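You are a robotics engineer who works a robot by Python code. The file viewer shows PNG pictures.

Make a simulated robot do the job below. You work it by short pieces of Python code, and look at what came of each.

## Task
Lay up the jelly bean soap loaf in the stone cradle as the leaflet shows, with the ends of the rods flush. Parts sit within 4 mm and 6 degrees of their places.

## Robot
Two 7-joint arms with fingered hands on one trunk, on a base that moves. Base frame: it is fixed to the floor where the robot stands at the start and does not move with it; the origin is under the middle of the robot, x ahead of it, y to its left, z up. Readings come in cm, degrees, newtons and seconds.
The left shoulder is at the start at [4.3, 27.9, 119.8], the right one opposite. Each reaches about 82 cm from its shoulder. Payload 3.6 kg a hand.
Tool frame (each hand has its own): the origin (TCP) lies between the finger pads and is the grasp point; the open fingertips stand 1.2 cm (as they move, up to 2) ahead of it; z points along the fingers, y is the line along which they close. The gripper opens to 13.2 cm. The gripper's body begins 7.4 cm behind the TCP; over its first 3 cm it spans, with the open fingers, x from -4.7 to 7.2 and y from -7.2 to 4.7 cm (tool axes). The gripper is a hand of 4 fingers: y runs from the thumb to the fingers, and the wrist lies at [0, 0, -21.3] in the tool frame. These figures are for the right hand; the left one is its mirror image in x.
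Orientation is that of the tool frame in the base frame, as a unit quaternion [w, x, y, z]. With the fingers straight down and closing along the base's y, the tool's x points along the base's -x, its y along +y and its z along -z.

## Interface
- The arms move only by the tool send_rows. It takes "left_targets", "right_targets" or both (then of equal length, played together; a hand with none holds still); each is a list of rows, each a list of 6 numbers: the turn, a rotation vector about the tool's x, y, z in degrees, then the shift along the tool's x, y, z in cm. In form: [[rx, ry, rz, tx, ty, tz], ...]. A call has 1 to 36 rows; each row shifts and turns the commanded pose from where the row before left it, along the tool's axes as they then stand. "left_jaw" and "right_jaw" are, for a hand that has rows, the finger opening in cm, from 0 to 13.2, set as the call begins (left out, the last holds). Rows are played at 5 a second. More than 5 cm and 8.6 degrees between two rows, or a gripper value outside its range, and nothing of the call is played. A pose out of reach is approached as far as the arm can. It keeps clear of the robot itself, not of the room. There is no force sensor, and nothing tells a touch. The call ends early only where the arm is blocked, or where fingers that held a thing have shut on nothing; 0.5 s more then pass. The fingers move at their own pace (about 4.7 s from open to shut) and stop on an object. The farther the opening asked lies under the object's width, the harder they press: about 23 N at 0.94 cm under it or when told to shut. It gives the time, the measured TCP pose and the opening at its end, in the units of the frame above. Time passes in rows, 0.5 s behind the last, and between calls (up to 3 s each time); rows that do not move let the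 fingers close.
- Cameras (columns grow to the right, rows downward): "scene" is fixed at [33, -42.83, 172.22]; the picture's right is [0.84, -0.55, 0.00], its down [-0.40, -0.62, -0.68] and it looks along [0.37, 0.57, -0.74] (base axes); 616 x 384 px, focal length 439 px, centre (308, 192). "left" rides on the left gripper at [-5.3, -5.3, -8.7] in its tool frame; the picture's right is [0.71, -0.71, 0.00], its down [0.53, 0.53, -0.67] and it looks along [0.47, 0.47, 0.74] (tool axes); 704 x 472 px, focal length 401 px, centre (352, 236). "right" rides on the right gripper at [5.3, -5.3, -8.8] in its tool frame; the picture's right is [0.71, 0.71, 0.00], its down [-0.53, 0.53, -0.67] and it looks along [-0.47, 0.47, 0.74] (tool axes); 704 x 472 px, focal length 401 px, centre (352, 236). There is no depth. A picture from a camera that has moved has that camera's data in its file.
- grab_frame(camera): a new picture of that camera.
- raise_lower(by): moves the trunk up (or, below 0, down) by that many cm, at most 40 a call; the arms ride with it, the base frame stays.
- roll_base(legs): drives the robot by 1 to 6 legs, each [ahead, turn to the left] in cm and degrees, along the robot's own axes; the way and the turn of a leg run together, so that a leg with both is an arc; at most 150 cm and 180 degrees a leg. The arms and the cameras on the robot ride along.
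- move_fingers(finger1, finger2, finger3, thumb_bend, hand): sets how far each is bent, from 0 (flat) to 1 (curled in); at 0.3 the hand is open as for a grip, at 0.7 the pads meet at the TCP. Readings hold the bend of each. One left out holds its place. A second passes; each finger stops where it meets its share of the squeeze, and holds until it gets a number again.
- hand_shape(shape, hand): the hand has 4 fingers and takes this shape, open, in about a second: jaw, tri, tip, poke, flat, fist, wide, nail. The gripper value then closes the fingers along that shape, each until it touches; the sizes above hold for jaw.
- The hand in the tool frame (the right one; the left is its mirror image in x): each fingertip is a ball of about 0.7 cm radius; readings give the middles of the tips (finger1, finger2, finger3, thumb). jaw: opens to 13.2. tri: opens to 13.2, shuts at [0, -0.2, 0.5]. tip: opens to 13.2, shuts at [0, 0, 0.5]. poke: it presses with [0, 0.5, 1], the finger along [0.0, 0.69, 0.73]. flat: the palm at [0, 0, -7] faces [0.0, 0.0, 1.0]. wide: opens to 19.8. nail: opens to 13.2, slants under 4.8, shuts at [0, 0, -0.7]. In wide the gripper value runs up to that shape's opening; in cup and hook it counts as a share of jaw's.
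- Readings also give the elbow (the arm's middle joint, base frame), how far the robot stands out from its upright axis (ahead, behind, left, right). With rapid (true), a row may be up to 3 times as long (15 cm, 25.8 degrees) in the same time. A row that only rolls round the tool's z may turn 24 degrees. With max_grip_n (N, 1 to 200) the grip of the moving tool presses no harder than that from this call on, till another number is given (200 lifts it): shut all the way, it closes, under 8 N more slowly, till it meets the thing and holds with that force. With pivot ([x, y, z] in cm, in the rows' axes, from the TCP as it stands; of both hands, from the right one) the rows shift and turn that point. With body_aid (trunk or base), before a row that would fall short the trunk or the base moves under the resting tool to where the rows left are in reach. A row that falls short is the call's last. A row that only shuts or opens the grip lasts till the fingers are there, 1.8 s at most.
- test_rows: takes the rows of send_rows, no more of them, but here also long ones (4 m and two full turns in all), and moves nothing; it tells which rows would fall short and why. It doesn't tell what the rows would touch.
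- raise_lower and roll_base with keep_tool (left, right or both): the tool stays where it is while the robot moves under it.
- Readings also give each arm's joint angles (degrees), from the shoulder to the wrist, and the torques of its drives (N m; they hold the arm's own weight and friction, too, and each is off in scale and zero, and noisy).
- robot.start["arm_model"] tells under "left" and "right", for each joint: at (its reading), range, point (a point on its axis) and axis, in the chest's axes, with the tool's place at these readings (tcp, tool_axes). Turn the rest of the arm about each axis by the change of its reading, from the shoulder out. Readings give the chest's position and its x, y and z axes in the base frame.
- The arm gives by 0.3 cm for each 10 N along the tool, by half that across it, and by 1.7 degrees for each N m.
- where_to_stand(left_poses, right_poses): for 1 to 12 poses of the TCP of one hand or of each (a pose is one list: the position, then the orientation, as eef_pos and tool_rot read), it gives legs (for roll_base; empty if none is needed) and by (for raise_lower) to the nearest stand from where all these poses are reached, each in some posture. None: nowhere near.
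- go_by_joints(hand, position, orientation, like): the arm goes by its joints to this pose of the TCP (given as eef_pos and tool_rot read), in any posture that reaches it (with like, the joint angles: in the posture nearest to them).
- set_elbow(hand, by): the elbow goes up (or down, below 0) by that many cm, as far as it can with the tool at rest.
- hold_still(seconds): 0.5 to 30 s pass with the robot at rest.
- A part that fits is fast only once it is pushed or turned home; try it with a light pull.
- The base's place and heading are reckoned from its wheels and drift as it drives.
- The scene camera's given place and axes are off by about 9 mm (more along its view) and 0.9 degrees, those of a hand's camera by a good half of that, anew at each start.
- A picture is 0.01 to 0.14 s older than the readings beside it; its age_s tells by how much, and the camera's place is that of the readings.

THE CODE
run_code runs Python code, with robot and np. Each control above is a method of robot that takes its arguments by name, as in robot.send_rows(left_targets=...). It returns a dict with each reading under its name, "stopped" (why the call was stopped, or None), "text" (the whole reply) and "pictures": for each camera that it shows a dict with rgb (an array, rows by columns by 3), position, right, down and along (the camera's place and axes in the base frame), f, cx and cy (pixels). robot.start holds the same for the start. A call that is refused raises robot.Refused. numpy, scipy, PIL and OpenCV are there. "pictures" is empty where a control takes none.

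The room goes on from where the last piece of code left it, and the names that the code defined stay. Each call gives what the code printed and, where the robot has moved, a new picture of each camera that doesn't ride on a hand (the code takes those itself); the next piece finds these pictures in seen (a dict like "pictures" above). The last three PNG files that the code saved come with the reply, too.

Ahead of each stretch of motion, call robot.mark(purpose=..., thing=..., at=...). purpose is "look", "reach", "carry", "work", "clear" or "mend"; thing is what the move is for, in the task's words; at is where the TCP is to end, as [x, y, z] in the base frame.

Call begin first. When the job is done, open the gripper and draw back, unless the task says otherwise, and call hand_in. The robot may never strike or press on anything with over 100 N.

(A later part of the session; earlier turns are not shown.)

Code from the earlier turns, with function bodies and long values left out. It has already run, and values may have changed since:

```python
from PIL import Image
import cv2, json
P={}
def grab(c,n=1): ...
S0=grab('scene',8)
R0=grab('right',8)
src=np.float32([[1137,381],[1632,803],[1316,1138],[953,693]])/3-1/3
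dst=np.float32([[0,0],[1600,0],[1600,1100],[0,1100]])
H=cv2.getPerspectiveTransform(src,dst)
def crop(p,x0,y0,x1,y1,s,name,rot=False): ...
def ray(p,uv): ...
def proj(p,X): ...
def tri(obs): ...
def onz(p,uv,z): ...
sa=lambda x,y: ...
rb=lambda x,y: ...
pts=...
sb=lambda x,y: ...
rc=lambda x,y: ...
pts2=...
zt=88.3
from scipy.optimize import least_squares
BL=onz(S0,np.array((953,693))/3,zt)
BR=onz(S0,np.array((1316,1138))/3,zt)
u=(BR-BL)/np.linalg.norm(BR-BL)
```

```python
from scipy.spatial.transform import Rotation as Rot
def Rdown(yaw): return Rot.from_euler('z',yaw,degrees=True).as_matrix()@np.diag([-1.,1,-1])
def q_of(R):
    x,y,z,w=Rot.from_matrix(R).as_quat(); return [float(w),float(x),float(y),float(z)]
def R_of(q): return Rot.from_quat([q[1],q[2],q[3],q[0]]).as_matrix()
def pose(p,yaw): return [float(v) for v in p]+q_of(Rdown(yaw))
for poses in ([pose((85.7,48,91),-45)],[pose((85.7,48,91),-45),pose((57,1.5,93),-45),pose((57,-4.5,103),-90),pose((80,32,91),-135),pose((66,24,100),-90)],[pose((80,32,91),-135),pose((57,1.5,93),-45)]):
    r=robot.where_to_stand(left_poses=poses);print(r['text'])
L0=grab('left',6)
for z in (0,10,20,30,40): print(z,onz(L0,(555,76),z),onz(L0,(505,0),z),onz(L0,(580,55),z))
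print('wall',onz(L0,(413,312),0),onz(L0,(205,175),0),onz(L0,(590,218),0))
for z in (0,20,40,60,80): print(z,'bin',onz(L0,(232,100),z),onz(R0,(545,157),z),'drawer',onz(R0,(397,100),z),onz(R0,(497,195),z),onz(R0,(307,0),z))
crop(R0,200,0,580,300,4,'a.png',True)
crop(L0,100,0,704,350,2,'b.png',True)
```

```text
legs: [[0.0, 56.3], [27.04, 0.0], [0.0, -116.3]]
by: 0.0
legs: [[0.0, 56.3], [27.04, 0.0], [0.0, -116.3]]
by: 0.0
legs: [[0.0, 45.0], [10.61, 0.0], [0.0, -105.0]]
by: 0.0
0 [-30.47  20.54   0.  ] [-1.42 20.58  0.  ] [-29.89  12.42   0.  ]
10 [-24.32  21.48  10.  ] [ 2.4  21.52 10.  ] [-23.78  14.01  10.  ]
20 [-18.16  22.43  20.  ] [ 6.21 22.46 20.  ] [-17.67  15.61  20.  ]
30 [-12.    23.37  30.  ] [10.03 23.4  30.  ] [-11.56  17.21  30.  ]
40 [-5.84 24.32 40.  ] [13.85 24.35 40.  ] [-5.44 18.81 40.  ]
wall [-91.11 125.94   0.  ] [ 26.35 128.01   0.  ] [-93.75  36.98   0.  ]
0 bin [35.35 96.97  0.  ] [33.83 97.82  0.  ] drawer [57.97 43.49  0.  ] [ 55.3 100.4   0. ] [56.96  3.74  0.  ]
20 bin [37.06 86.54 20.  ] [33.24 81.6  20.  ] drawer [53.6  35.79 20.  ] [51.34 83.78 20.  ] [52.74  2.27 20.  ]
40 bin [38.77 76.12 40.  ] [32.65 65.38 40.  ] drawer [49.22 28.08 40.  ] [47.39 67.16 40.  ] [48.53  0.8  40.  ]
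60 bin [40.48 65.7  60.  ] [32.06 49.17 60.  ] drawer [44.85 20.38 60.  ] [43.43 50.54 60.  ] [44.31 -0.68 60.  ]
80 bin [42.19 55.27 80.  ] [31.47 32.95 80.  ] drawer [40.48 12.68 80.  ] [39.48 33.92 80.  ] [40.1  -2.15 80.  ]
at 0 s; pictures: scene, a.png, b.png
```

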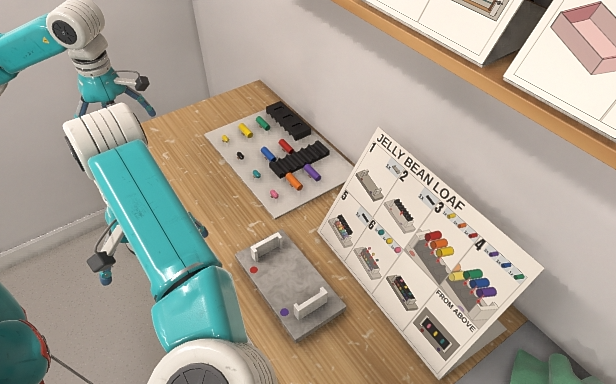

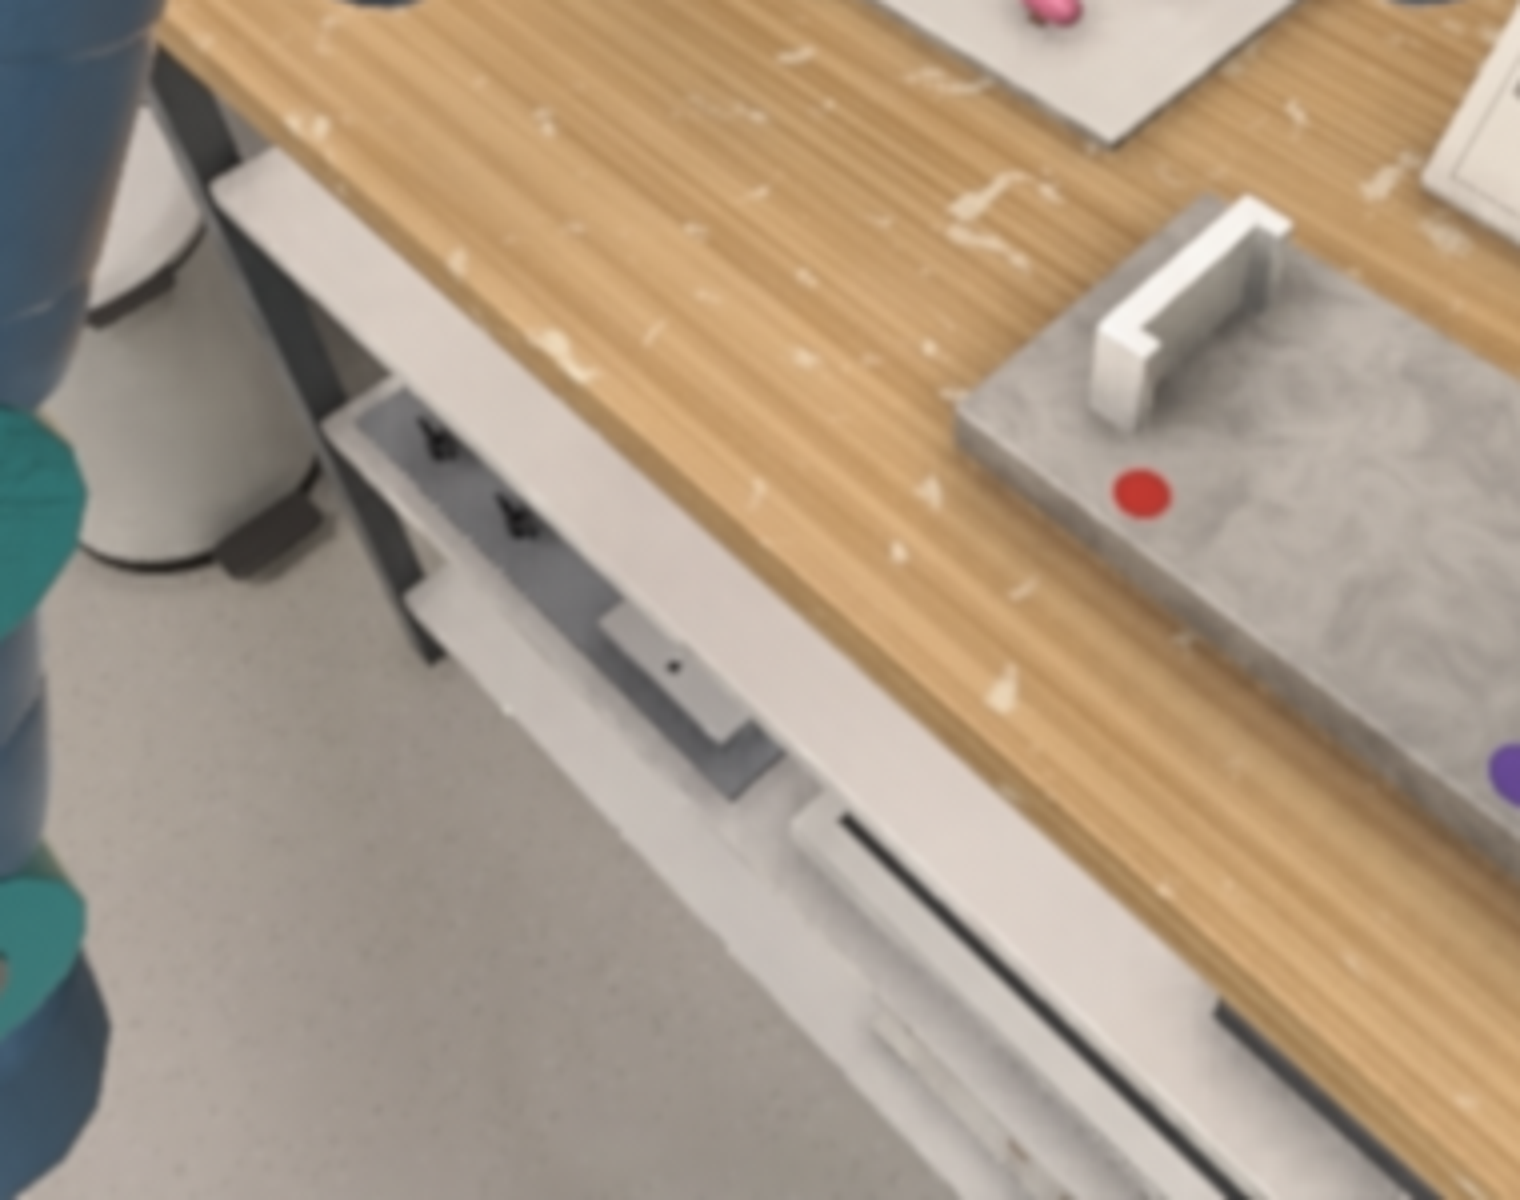

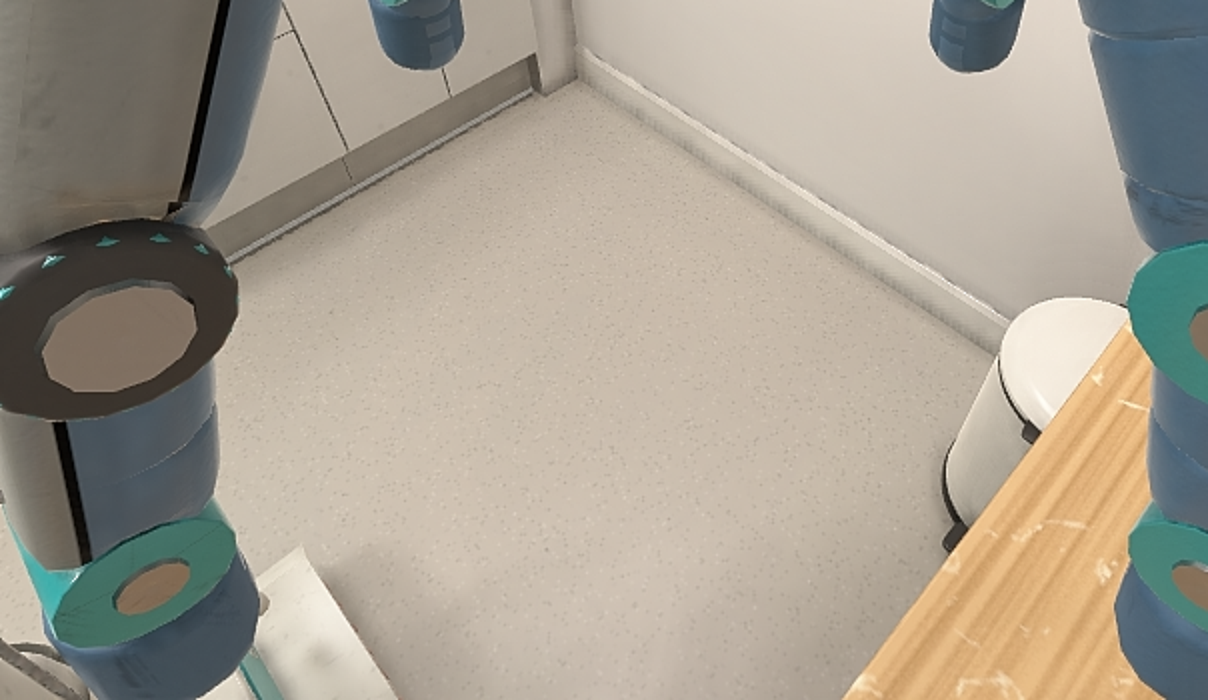

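```python
AM=robot.start['arm_model']['left']
Q0=np.array(AM['at']);LO,HI=np.array(AM['range']).T;PT=np.array(AM['point']);AX=np.array(AM['axis']);AX/=np.linalg.norm(AX,axis=1)[:,None]
def fk(q):
    R=np.eye(3);t=np.zeros(3);ps=[]
    for i in range(7):
        ps.append(R@PT[i]+t)
        Ri=Rot.from_rotvec(AX[i]*np.radians(q[i]-Q0[i])).as_matrix()
        t=t+R@(PT[i]-Ri@PT[i]);R=R@Ri
    return R@np.array(AM['tcp'])+t,R@np.array(AM['tool_axes']).T,np.array(ps)
def Rz(a): return Rot.from_euler('z',a,degrees=True).as_matrix()
C0=np.array(robot.start['chest axes']).T
def ik(p,R,q,st,dz=0):
    Rc=Rz(st[2])@C0;pc=np.array([st[0],st[1],118.39+dz])
    pl=Rc.T@(np.array(p)-pc);Rl=Rc.T@R
    def f(x):
        a,b,_=fk(x);return np.r_[a-pl,20*Rot.from_matrix(Rl.T@b).as_rotvec(),0.002*(x-q),0.05*((x-(LO+HI)/2)/(HI-LO)*2)**5]
    s=least_squares(f,np.clip(q,LO+.1,HI-.1),bounds=(LO,HI));a,b,ps=fk(s.x)
    return s.x,np.linalg.norm(s.fun[:6]),ps@Rc.T+pc
for st in [(9,12,-60),(9,18,-50),(9,20,-45),(9,20,-60),(12,14,-70)]:
    print(st);q=Q0.copy()
    for p,y in [((70,10,110),-60),((75,25,105),-50),((80,32,91),-45),((70,15,100),-90),((57,1.5,93),-135),((57,-4.5,93),-90),((57,7,104),-90),((66,24,91),0),((79,50,91),0),((85.7,48,91),-45),((85.7,48,102),-45)]:
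        q,e,ps=ik(p,Rdown(y),q,st);print('  ',p,y,q.round(0),round(e,2),ps[3].round(0))
```

```text
(9, 12, -60)
   (70, 10, 110) -60 [ 59. 113. -53. 110. -68.  89. -74.] 0.0 [ 60.  37. 131.]
   (75, 25, 105) -50 [ 57. 132. -78. 107. -64.  72. -94.] 0.0 [ 54.  43. 134.]
   (80, 32, 91) -45 [  48.  119.  -97.   91.  -56.   48. -108.] 0.0 [ 59.  40. 130.]
   (70, 15, 100) -90 [  60.  120.  -76.  118.  -74.   68. -109.] 0.0 [ 59.  40. 131.]
   (57, 1.5, 93) -135 [  64.   90.  -76.  129.  -94.   72. -110.] 0.0 [ 66.  28. 124.]
   (57, -4.5, 93) -90 [ 68.  79. -76. 119. -93.  76. -65.] 0.0 [ 66.  22. 122.]
   (57, 7, 104) -90 [ 74. 108. -69. 137. -75.  80. -74.] 0.0 [ 62.  35. 129.]
   (66, 24, 91) 0 [ 56. 127. -98. 128. -86.  46. -21.] 0.0 [ 56.  42. 132.]
   (79, 50, 91) 0 [  98.  135. -143.   69.  -62.   60.  -90.] 0.0 [ 53.  47. 125.]
   (85.7, 48, 91) -45 [  55.  106. -138.   49.   -7.   57. -158.] 0.01 [ 62.  37. 125.]
   (85.7, 48, 102) -45 [  54.  120. -110.   51.  -34.   72. -147.] 0.0 [ 58.  41. 130.]
(9, 18, -50)
   (70, 10, 110) -60 [ 68.  77. -45.  94. -85. 107. -67.] 0.0 [ 64.  37. 123.]
   (75, 25, 105) -50 [ 53. 103. -52.  98. -76.  87. -79.] 0.0 [ 59.  49. 127.]
   (80, 32, 91) -45 [ 37.  99. -60.  86. -77.  66. -89.] 0.0 [ 59.  49. 123.]
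   (70, 15, 100) -90 [  58.   88.  -56.  104.  -84.   87. -100.] 0.0 [ 62.  43. 123.]
   (57, 1.5, 93) -135 [  65.   61.  -65.  108.  -97.   86. -116.] 0.0 [ 64.  30. 116.]
   (57, -4.5, 93) -90 [ 69.  51. -66.  95. -98.  88. -73.] 0.0 [ 62.  24. 115.]
   (57, 7, 104) -90 [ 72.  75. -58. 118. -82.  94. -70.] 0.0 [ 64.  35. 123.]
   (66, 24, 91) 0 [ 50. 102. -72. 120. -89.  63.  -9.] 0.0 [ 59.  49. 125.]
   (79, 50, 91) 0 [ 42. 114. -90.  80. -52.  52. -77.] 0.0 [ 55.  53. 129.]
   (85.7, 48, 91) -45 [  44.  101.  -85.   58.  -53.   63. -127.] 0.0 [ 59.  50. 124.]
   (85.7, 48, 102) -45 [  52.  108.  -78.   59.  -61.   78. -124.] 0.0 [ 57.  51. 128.]
(9, 20, -45)
   (70, 10, 110) -60 [ 76.  65. -50.  84. -89. 108. -69.] 0.0 [ 63.  37. 122.]
   (75, 25, 105) -50 [ 60.  89. -51.  92. -83.  95. -76.] 0.0 [ 60.  50. 124.]
   (80, 32, 91) -45 [ 44.  87. -56.  81. -86.  75. -86.] 0.0 [ 59.  51. 119.]
   (70, 15, 100) -90 [  64.   75.  -57.   96.  -89.   92. -100.] 0.0 [ 62.  43. 120.]
   (57, 1.5, 93) -135 [  70.   50.  -66.   97.  -98.   89. -120.] 0.0 [ 62.  30. 115.]
   (57, -4.5, 93) -90 [ 73.  39. -66.  82. -99.  90. -79.] 0.0 [ 60.  24. 115.]
   (57, 7, 104) -90 [ 76.  63. -60. 109. -85.  97. -73.] 0.0 [ 63.  35. 122.]
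   (66, 24, 91) 0 [ 53.  89. -66. 114. -92.  72.  -7.] 0.0 [ 60.  51. 121.]
   (79, 50, 91) 0 [ 39. 106. -75.  80. -63.  59. -68.] 0.0 [ 55.  57. 126.]
   (85.7, 48, 91) -45 [  45.   92.  -71.   55.  -67.   70. -119.] 0.0 [ 58.  53. 121.]
   (85.7, 48, 102) -45 [  56.   99.  -68.   57.  -72.   85. -118.] 0.0 [ 57.  54. 125.]
(9, 20, -60)
   (70, 10, 110) -60 [ 57.  94. -40. 102. -78. 101. -64.] 0.0 [ 65.  38. 125.]
   (75, 25, 105) -50 [ 51. 121. -63. 105. -67.  75. -81.] 0.0 [ 58.  48. 132.]
   (80, 32, 91) -45 [ 38. 113. -78.  93. -64.  52. -93.] 0.0 [ 61.  46. 129.]
   (70, 15, 100) -90 [ 57. 105. -64. 112. -78.  76. -99.] 0.0 [ 63.  42. 128.]
   (57, 1.5, 93) -135 [  64.   75.  -69.  116.  -94.   80. -110.] 0.0 [ 66.  28. 120.]
   (57, -4.5, 93) -90 [ 68.  64. -70. 103. -94.  83. -67.] 0.0 [ 65.  23. 118.]
   (57, 7, 104) -90 [ 72.  90. -62. 126. -78.  87. -67.] 0.0 [ 65.  35. 126.]
   (66, 24, 91) 0 [ 53. 115. -85. 126. -88.  53.  -7.] 0.0 [ 60.  46. 130.]
   (79, 50, 91) 0 [  66.  125. -123.   84.  -50.   48.  -81.] 0.0 [ 56.  51. 130.]
   (85.7, 48, 91) -45 [  63.  112. -123.   64.  -36.   54. -135.] 0.0 [ 61.  46. 127.]
   (85.7, 48, 102) -45 [  64.  122. -102.   65.  -52.   72. -127.] 0.0 [ 58.  49. 130.]
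(12, 14, -70)
   (70, 10, 110) -60 [ 71. 131. -70. 122. -65.  85. -71.] 0.0 [ 62.  38. 133.]
   (75, 25, 105) -50 [ 64. 147. -90. 115. -65.  71. -93.] 0.84 [ 55.  42. 135.]
   (80, 32, 91) -45 [  66.  135. -122.  101.  -62.   45. -106.] 0.0 [ 60.  40. 132.]
   (70, 15, 100) -90 [  71.  136.  -92.  129.  -77.   66. -105.] 0.0 [ 60.  40. 132.]
   (57, 1.5, 93) -135 [  72.  101.  -91.  140.  -97.   65. -100.] 0.0 [ 70.  24. 127.]
   (57, -4.5, 93) -90 [ 74.  90. -88. 130. -93.  68. -54.] 0.0 [ 70.  19. 125.]
   (57, 7, 104) -90 [ 13. 147. -25. 144. -51.  46. -88.] 0.28 [ 56.  29. 144.]
   (66, 24, 91) 0 [-13. 142. -65. 137. -30.   5. -64.] 0.0 [ 61.  25. 141.]
   (79, 50, 91) 0 [  -7.  118. -109.   82.   35.   45. -148.] 0.0 [ 66.  32. 131.]
   (85.7, 48, 91) -45 [  46.  115. -147.   63.   11.   50. -172.] 0.06 [ 66.  34. 129.]
   (85.7, 48, 102) -45 [  33.  130. -121.   65.   -6.   61. -162.] 0.0 [ 62.  36. 135.]
at 0 s; pictures: none, as the robot has not moved
```

```python
print('foot',onz(R0,(472.5,133.8),0))
robot.mark(purpose='reach',thing='grooved base slab of the soap loaf',at=[62.5,12.3,115.4])
r=robot.roll_base(legs=[[0,69],[22.4,0]]);print(r['text'])
S1=grab('scene',4);R1=grab('right',4)
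crop(S1,0,0,616,384,2,'a.png');Image.fromarray(R1['rgb']).save('b.png')
```

```text
foot [47.29 71.31  0.  ]
clock: 5.4
left_eef_pos: [-9.01, 70.7, 115.49]
left_tool_rot: [0.0, -0.566, 0.825, -0.001]
left_grip_width: 13.2
left_shape: jaw
left_bend: [0.3, 0.3, 0.3, 0.3]
left_fingertips: [[-7.39, 0.01, 0.46], [-0.02, 7.26, 0.48], [7.35, -0.02, 0.45], [0.05, -7.25, 0.42]]
left_joint angles: [70.5, 79.2, -36.7, 104.9, -76.1, 114.5, -44.1]
left_joint torques: [10.37, 5.44, 4.73, -0.26, 0.03, 0.0, -0.07]
left_elbow: [-31.8, 58.15, 124.46]
right_eef_pos: [24.74, 52.41, 118.76]
right_tool_rot: [-0.001, -0.566, 0.824, 0.0]
right_grip_width: 13.18
right_shape: jaw
right_bend: [0.3, 0.3, 0.3, 0.3]
right_fingertips: [[7.19, 0.13, 0.5], [0.02, 7.17, 0.5], [-7.18, -0.01, 0.49], [0.08, -7.3, 0.49]]
right_joint angles: [108.0, 28.9, -59.5, 92.9, 111.0, -104.2, 2.0]
right_joint torques: [12.42, 4.0, 5.08, -1.92, -0.06, -0.06, 0.16]
right_elbow: [49.68, 40.6, 132.4]
trunk travel left (down, up): [-46.1, 21.4]
robot x, y, heading: [11.68, 19.04, 68.9]
stands out: [48.7, 26.1, 61.4, 35.4]
chest position: [11.88, 19.84, 118.37]
chest axes: [[0.3602, 0.9327, -0.0191], [-0.9328, 0.3603, -0.0001], [0.0068, 0.0178, 0.9998]]
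at 5 s; pictures: scene, a.png, b.png
```

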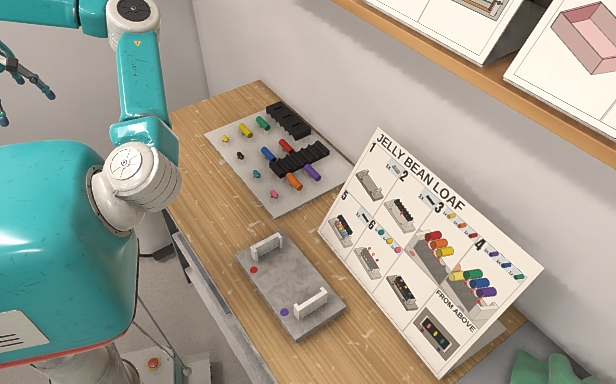

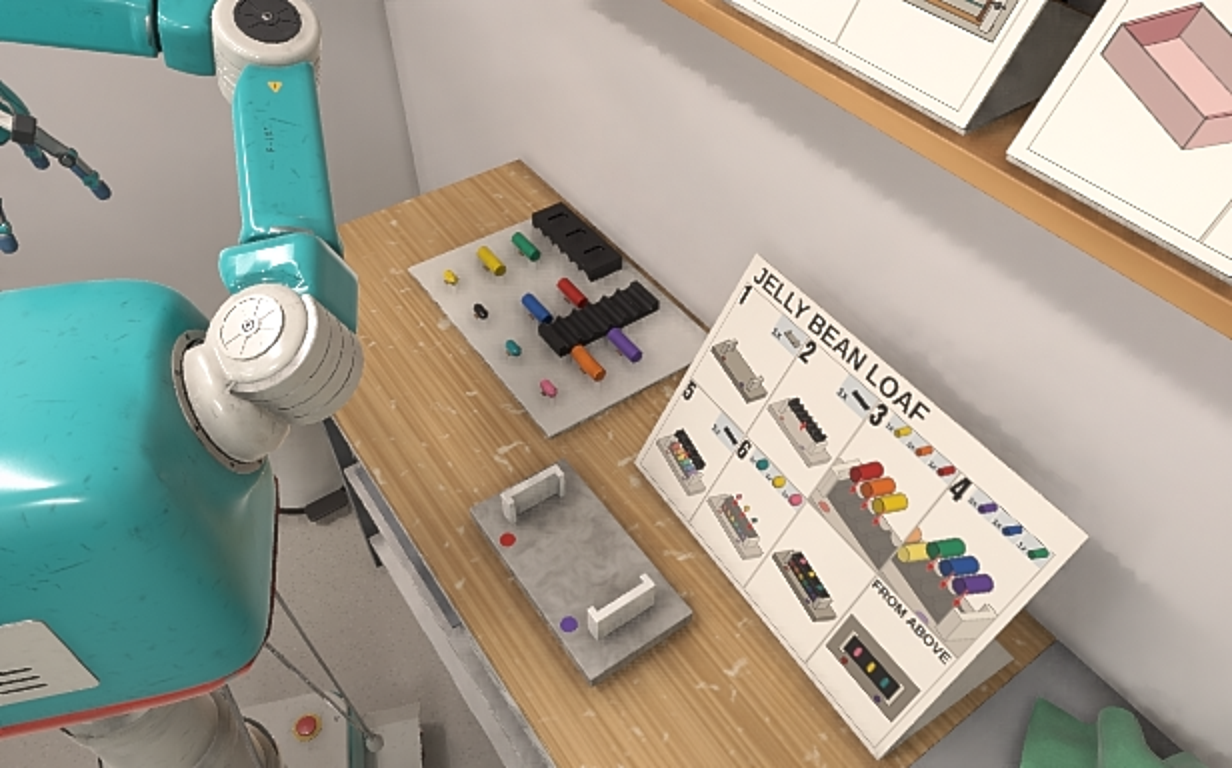

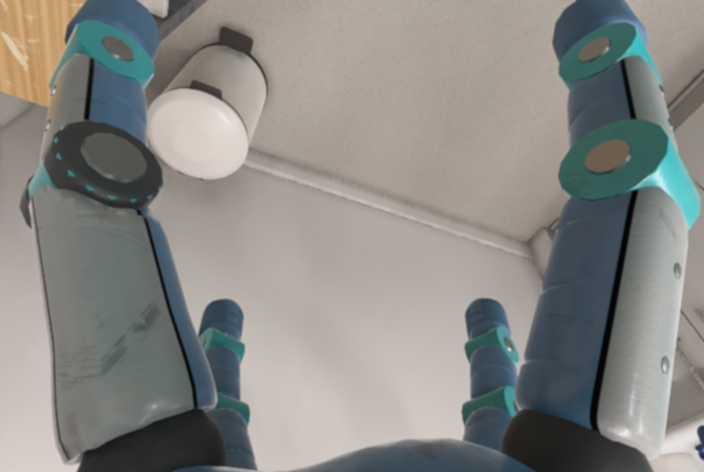

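```python
for z in (0,5,10,15,20,25):
    c=onz(S1,(209.8,351.5),z);print(z,'corner',c,Rz(-68.9)@(c-[11.68,19.04,0]),'shelf',onz(S1,(185,268),z),onz(S1,(252,384),z), onz(R0,(580-405/4,300-600/4),z),onz(R0,(580-960/4,0),z))
print(onz(S1,(190,284),0))
crop(S1,130,220,300,384,7,'a.png')
```

```text
0 corner [39.68 38.94  0.  ] [ 28.65 -18.96   0.  ] shelf [46.63 81.16  0.  ] [47.79 18.58  0.  ] [49.29 78.3   0.  ] [50.42 10.27  0.  ]
5 corner [39.49 36.57  5.  ] [ 26.36 -19.63   5.  ] shelf [46.23 77.56  5.  ] [47.36 16.8   5.  ] [48.53 75.01  5.  ] [49.63  9.65  5.  ]
10 corner [39.29 34.19 10.  ] [ 24.08 -20.31  10.  ] shelf [45.84 73.96 10.  ] [46.93 15.02 10.  ] [47.78 71.72 10.  ] [48.83  9.02 10.  ]
15 corner [39.1  31.82 15.  ] [ 21.79 -20.98  15.  ] shelf [45.44 70.36 15.  ] [46.5  13.23 15.  ] [47.03 68.43 15.  ] [48.03  8.4  15.  ]
20 corner [38.91 29.45 20.  ] [ 19.51 -21.65  20.  ] shelf [45.05 66.76 20.  ] [46.07 11.45 20.  ] [46.27 65.14 20.  ] [47.23  7.78 20.  ]
25 corner [38.71 27.07 25.  ] [ 17.22 -22.33  25.  ] shelf [44.65 63.16 25.  ] [45.64  9.67 25.  ] [45.52 61.85 25.  ] [46.43  7.15 25.  ]
[45.23 72.05  0.  ]
at 5 s; pictures: a.png
```

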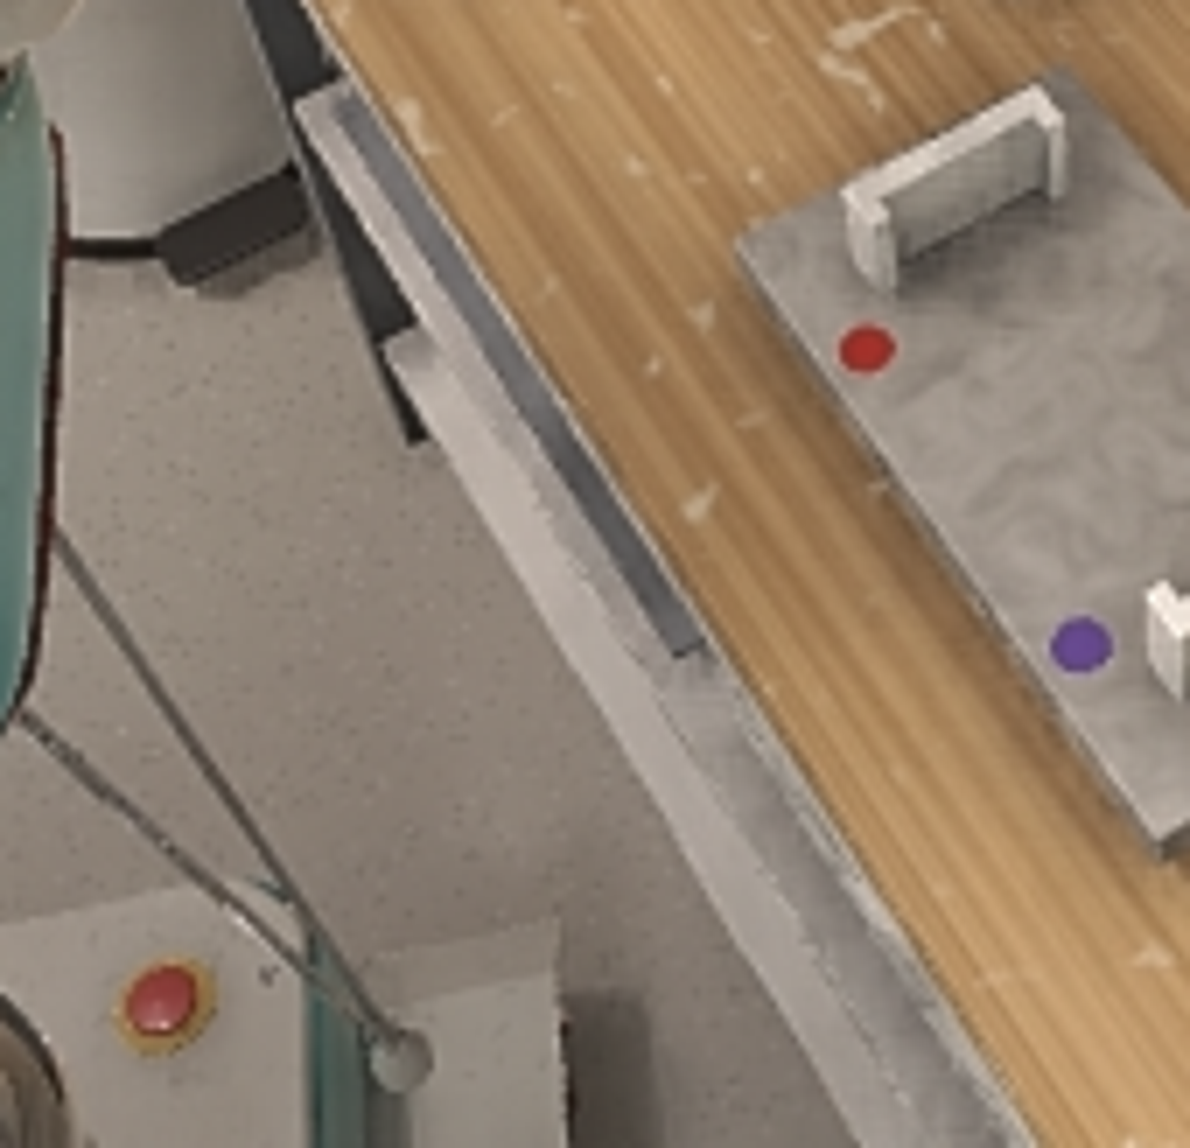

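```python
r=robot.roll_base(legs=[[-3,-121]]);print(r['text']);last=r
S2=grab('scene',4);R2=grab('right',6);L2=grab('left',6)
Image.fromarray(L2['rgb']).rotate(180).resize((1408,944),Image.BICUBIC).save('a.png');Image.fromarray(R2['rgb']).rotate(180).resize((1408,944),Image.BICUBIC).save('b.png')
print({k:v for k,v in L2.items() if k!='rgb'})
```

```text
clock: 12.6
left_eef_pos: [69.72, 10.47, 115.42]
left_tool_rot: [-0.001, 0.471, 0.882, 0.0]
left_grip_width: 13.2
left_shape: jaw
left_bend: [0.3, 0.3, 0.3, 0.3]
left_fingertips: [[-7.39, 0.01, 0.46], [-0.02, 7.26, 0.48], [7.35, -0.02, 0.45], [0.05, -7.25, 0.42]]
left_joint angles: [70.8, 78.7, -36.8, 105.0, -76.1, 114.6, -43.5]
left_joint torques: [11.25, 4.76, 4.82, -0.55, -0.09, 0.05, 0.03]
left_elbow: [72.78, 36.16, 124.36]
right_eef_pos: [35.32, -6.3, 118.69]
right_tool_rot: [0.0, 0.471, 0.882, 0.001]
right_grip_width: 13.18
right_shape: jaw
right_bend: [0.3, 0.3, 0.3, 0.3]
right_fingertips: [[7.19, 0.13, 0.5], [0.02, 7.17, 0.5], [-7.18, -0.01, 0.49], [0.08, -7.3, 0.49]]
right_joint angles: [107.7, 29.5, -59.3, 93.8, 111.1, -104.3, 2.2]
right_joint torques: [12.26, 4.78, 5.3, -1.68, -0.04, -0.05, 0.18]
right_elbow: [11.22, -20.16, 132.09]
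trunk travel left (down, up): [-46.1, 21.4]
robot x, y, heading: [16.37, 23.21, -56.4]
stands out: [48.7, 25.5, 61.3, 35.5]
chest position: [16.44, 22.95, 118.39]
chest axes: [[0.5557, -0.8312, -0.0192], [0.8313, 0.5558, -0.0002], [0.0108, -0.0159, 0.9998]]
stopped in leg 1: the robot was blocked; the commanded pose is now the measured one
{'position': array([ 68.28,   2.96, 124.13]), 'right': array([-0.98,  0.19,  0.  ]), 'down': array([0.15, 0.73, 0.67]), 'along': array([ 0.13,  0.66, -0.74]), 'f': 400.6, 'cx': 352.0, 'cy': 236.0, 'age_s': 0.043, 'r': {'stopped': None, 'taken': ''}}
at 13 s; pictures: scene, a.png, b.png
```

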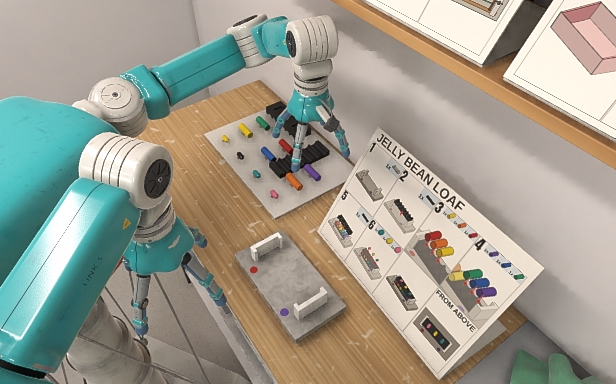

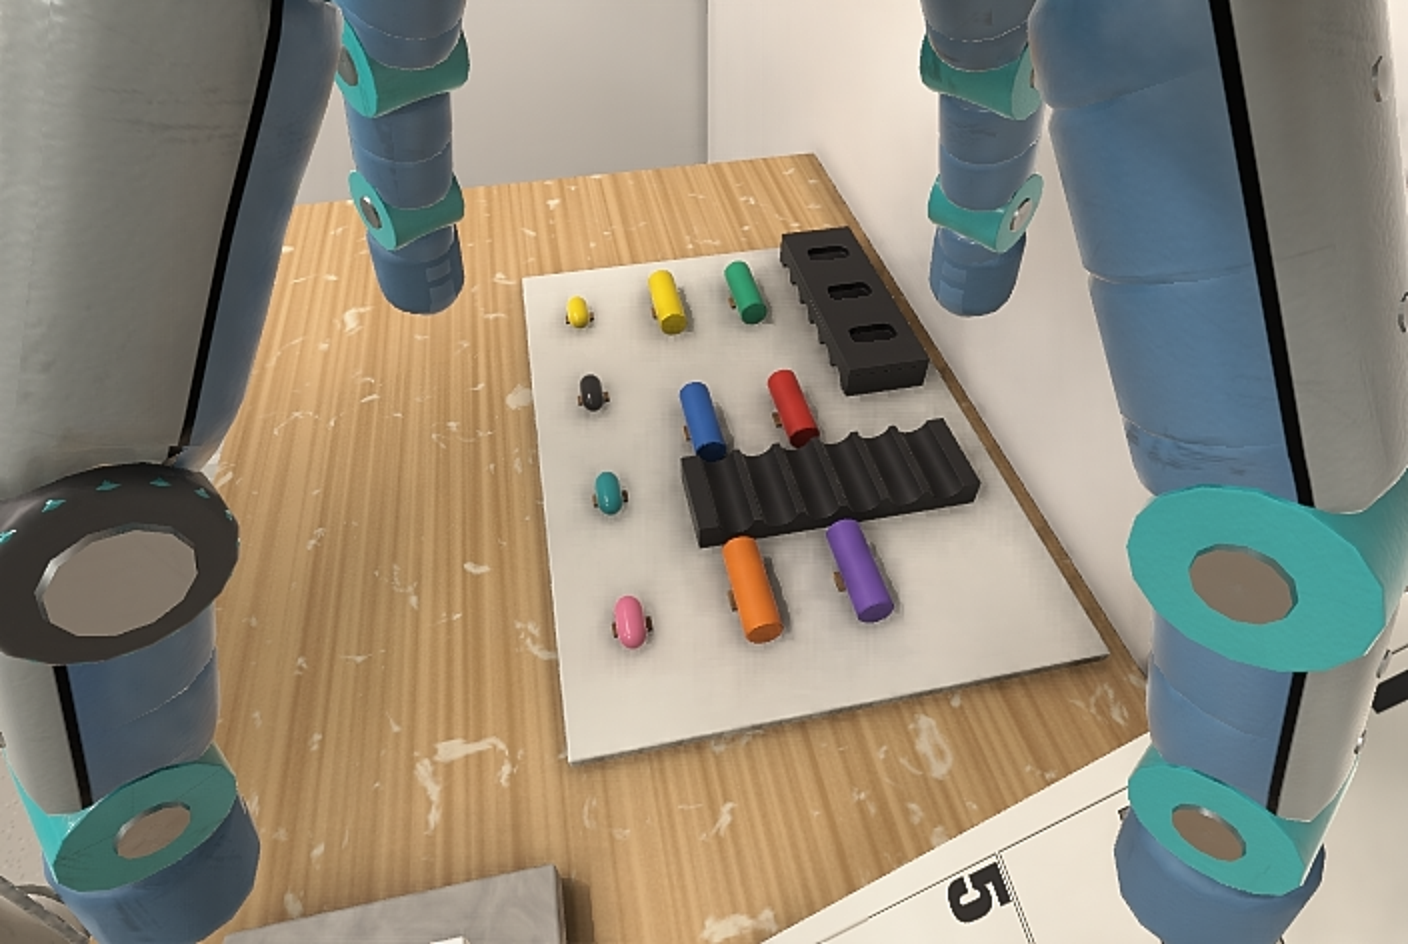

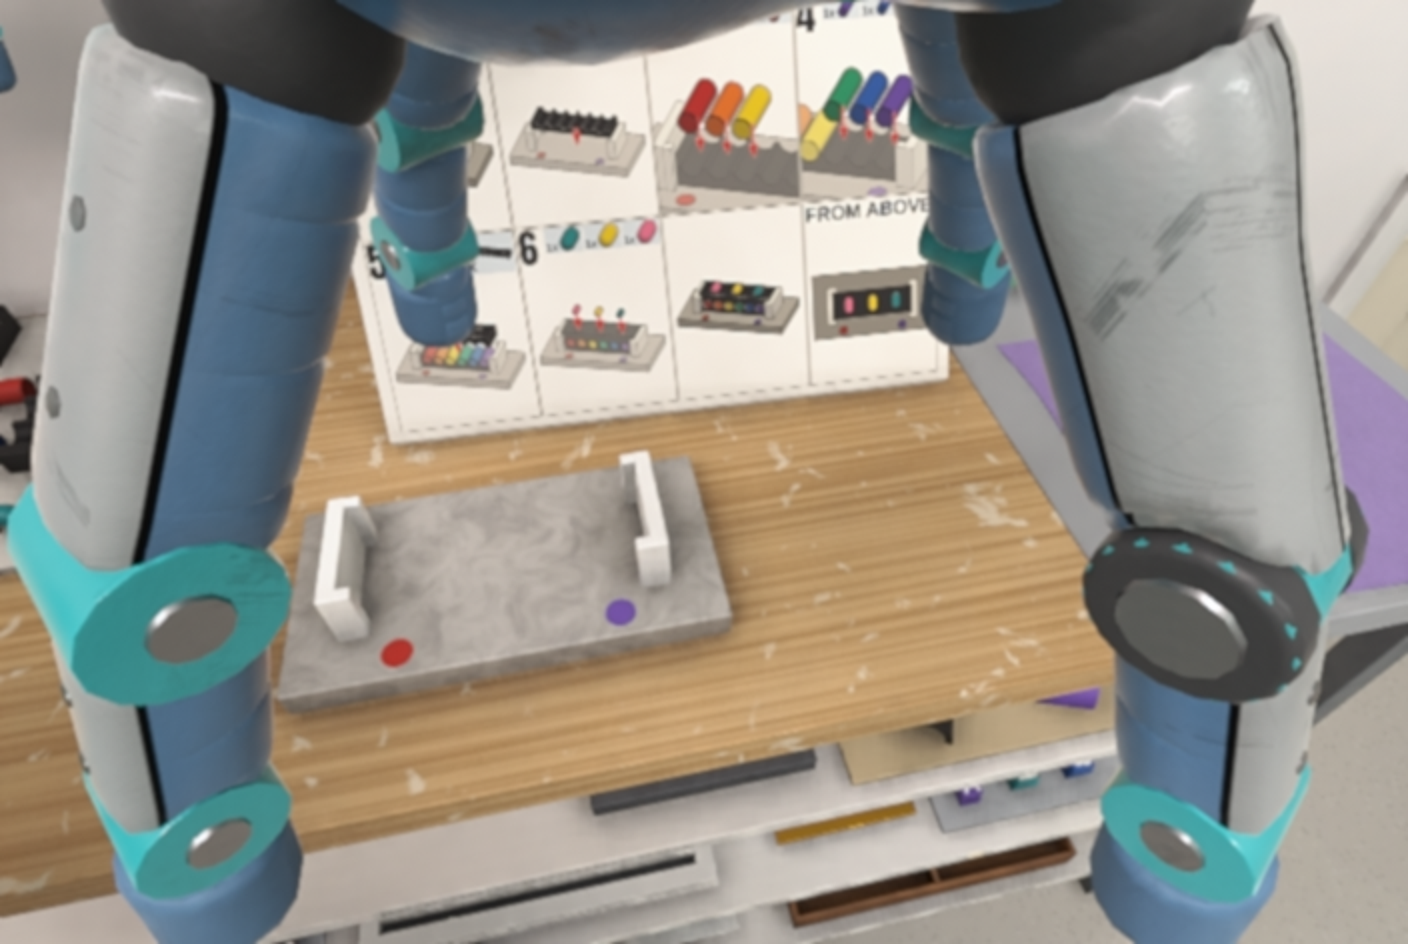

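```python
S2=grab('scene',8)
crop(S2,130,280,300,384,8,'a.png')
d=np.abs(S2['rgb'].astype(float)-S0['rgb']).max(2)
Image.fromarray(np.clip(d*4,0,255).astype(np.uint8)).resize((1232,768)).save('b.png')
ul=lambda x,y:np.array([704-x/2,472-y/2])
for n,uv,z in [('matNR',ul(570,762),88.7),('matNL',ul(523,278),88.7),('matFR',ul(1109,654),88.7),('pink',ul(631,621),89.5),('tabFL',ul(815,153),88.3),('stFL',ul(553,866),90)]: print(n,onz(L2,uv,z))
for n,uv,z in [('dotR',ul(397,653),90),('dotP',ul(621,612),90)]: print(n,onz(R2,uv,z))
```

```text
matNR [65.1 18.3 88.7]
matNL [64.77 56.58 88.7 ]
matFR [91.65 18.51 88.7 ]
pink [68.76 24.51 89.5 ]
tabFL [92.56 72.17 88.3 ]
stFL [64.19 13.66 90.  ]
dotR [51.52  6.88 90.  ]
dotP [51.7  -4.89 90.  ]
at 13 s; pictures: a.png, b.png
```

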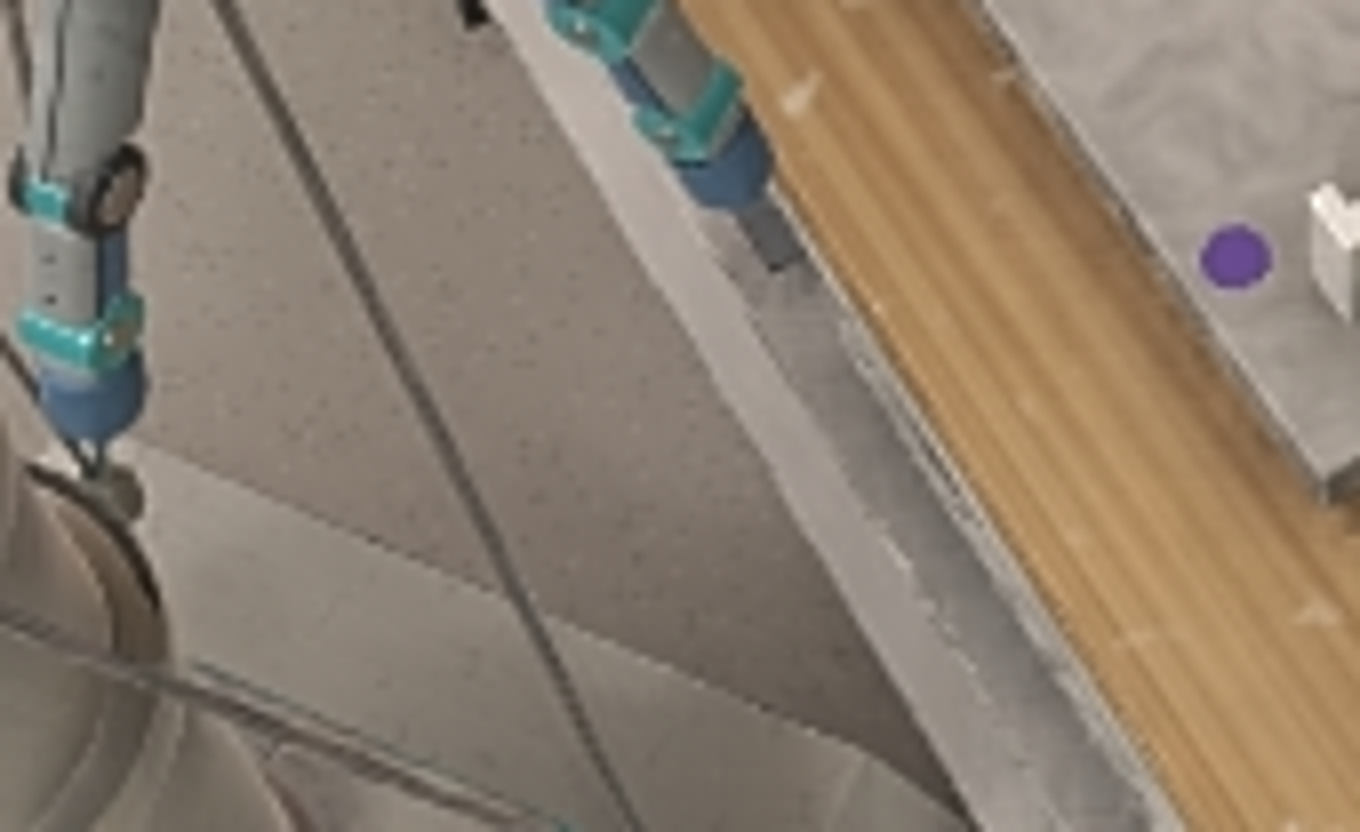

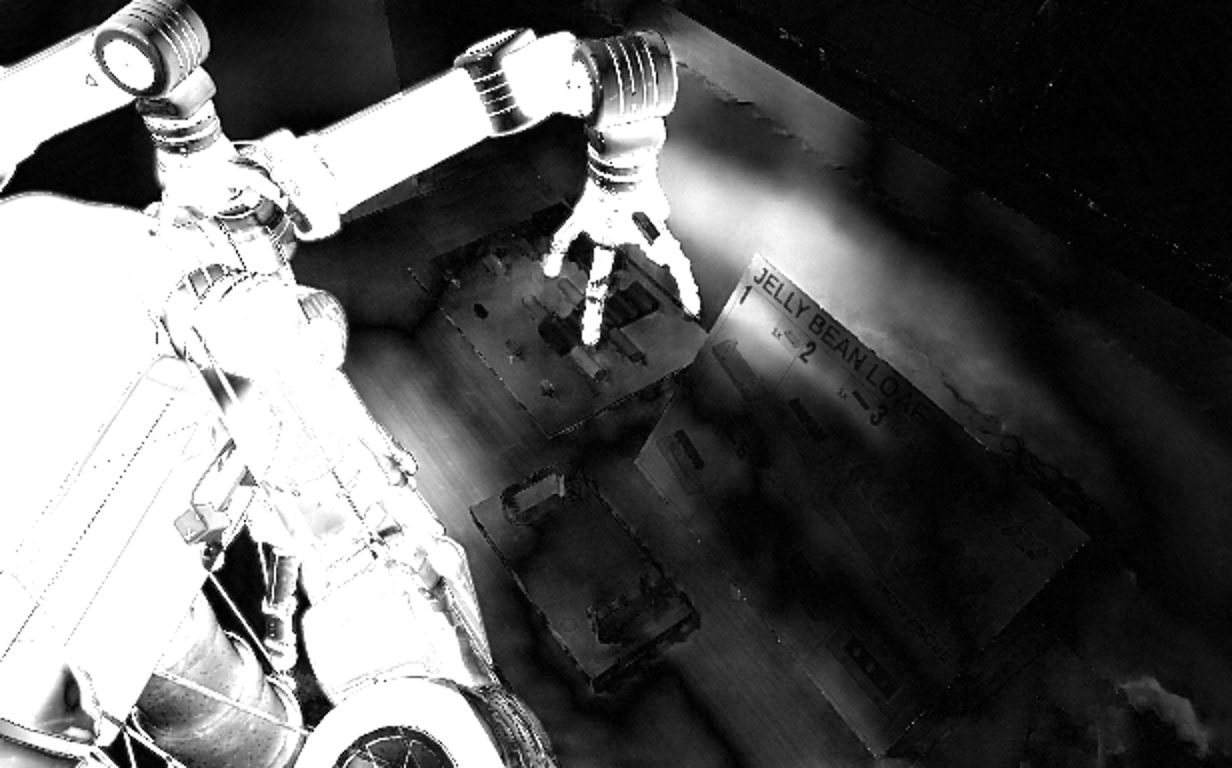

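```python
robot.mark(purpose='mend',thing='base clear of the bench',at=[66.9,14.6,115.4])
r=robot.roll_base(legs=[[-5,0]]);print(r['text']);last=r
S3=grab('scene',6);R3=grab('right',6);L3=grab('left',6)
def show(p,name,s=2): Image.fromarray(p['rgb']).rotate(180).resize((704*s,472*s),Image.BICUBIC).save(name)
show(L3,'a.png');show(R3,'b.png')
```

```text
clock: 13.8
left_eef_pos: [66.76, 14.5, 115.6]
left_tool_rot: [0.0, 0.475, 0.88, 0.0]
left_grip_width: 13.2
left_shape: jaw
left_bend: [0.3, 0.3, 0.3, 0.3]
left_fingertips: [[-7.39, 0.01, 0.46], [-0.02, 7.26, 0.48], [7.35, -0.02, 0.45], [0.05, -7.25, 0.42]]
left_joint angles: [70.7, 78.8, -36.7, 105.1, -76.0, 114.6, -43.5]
left_joint torques: [10.5, 5.01, 4.68, -0.73, -0.09, -0.1, -0.08]
left_elbow: [70.07, 40.05, 124.15]
right_eef_pos: [32.35, -2.01, 118.87]
right_tool_rot: [0.001, 0.475, 0.88, 0.0]
right_grip_width: 13.18
right_shape: jaw
right_bend: [0.3, 0.3, 0.3, 0.3]
right_fingertips: [[7.19, 0.13, 0.5], [0.02, 7.17, 0.5], [-7.18, -0.01, 0.49], [0.08, -7.3, 0.49]]
right_joint angles: [107.8, 29.4, -59.3, 93.6, 111.1, -104.3, 2.2]
right_joint torques: [12.06, 4.12, 4.88, -1.88, -0.22, -0.03, 0.13]
right_elbow: [8.33, -15.99, 132.13]
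trunk travel left (down, up): [-46.1, 21.4]
robot x, y, heading: [13.43, 27.92, -56.5]
stands out: [48.4, 25.6, 61.3, 35.5]
chest position: [13.45, 27.42, 118.43]
chest axes: [[0.5499, -0.8351, -0.0168], [0.8352, 0.55, -0.0001], [0.0093, -0.014, 0.9999]]
at 14 s; pictures: scene, a.png, b.png
```

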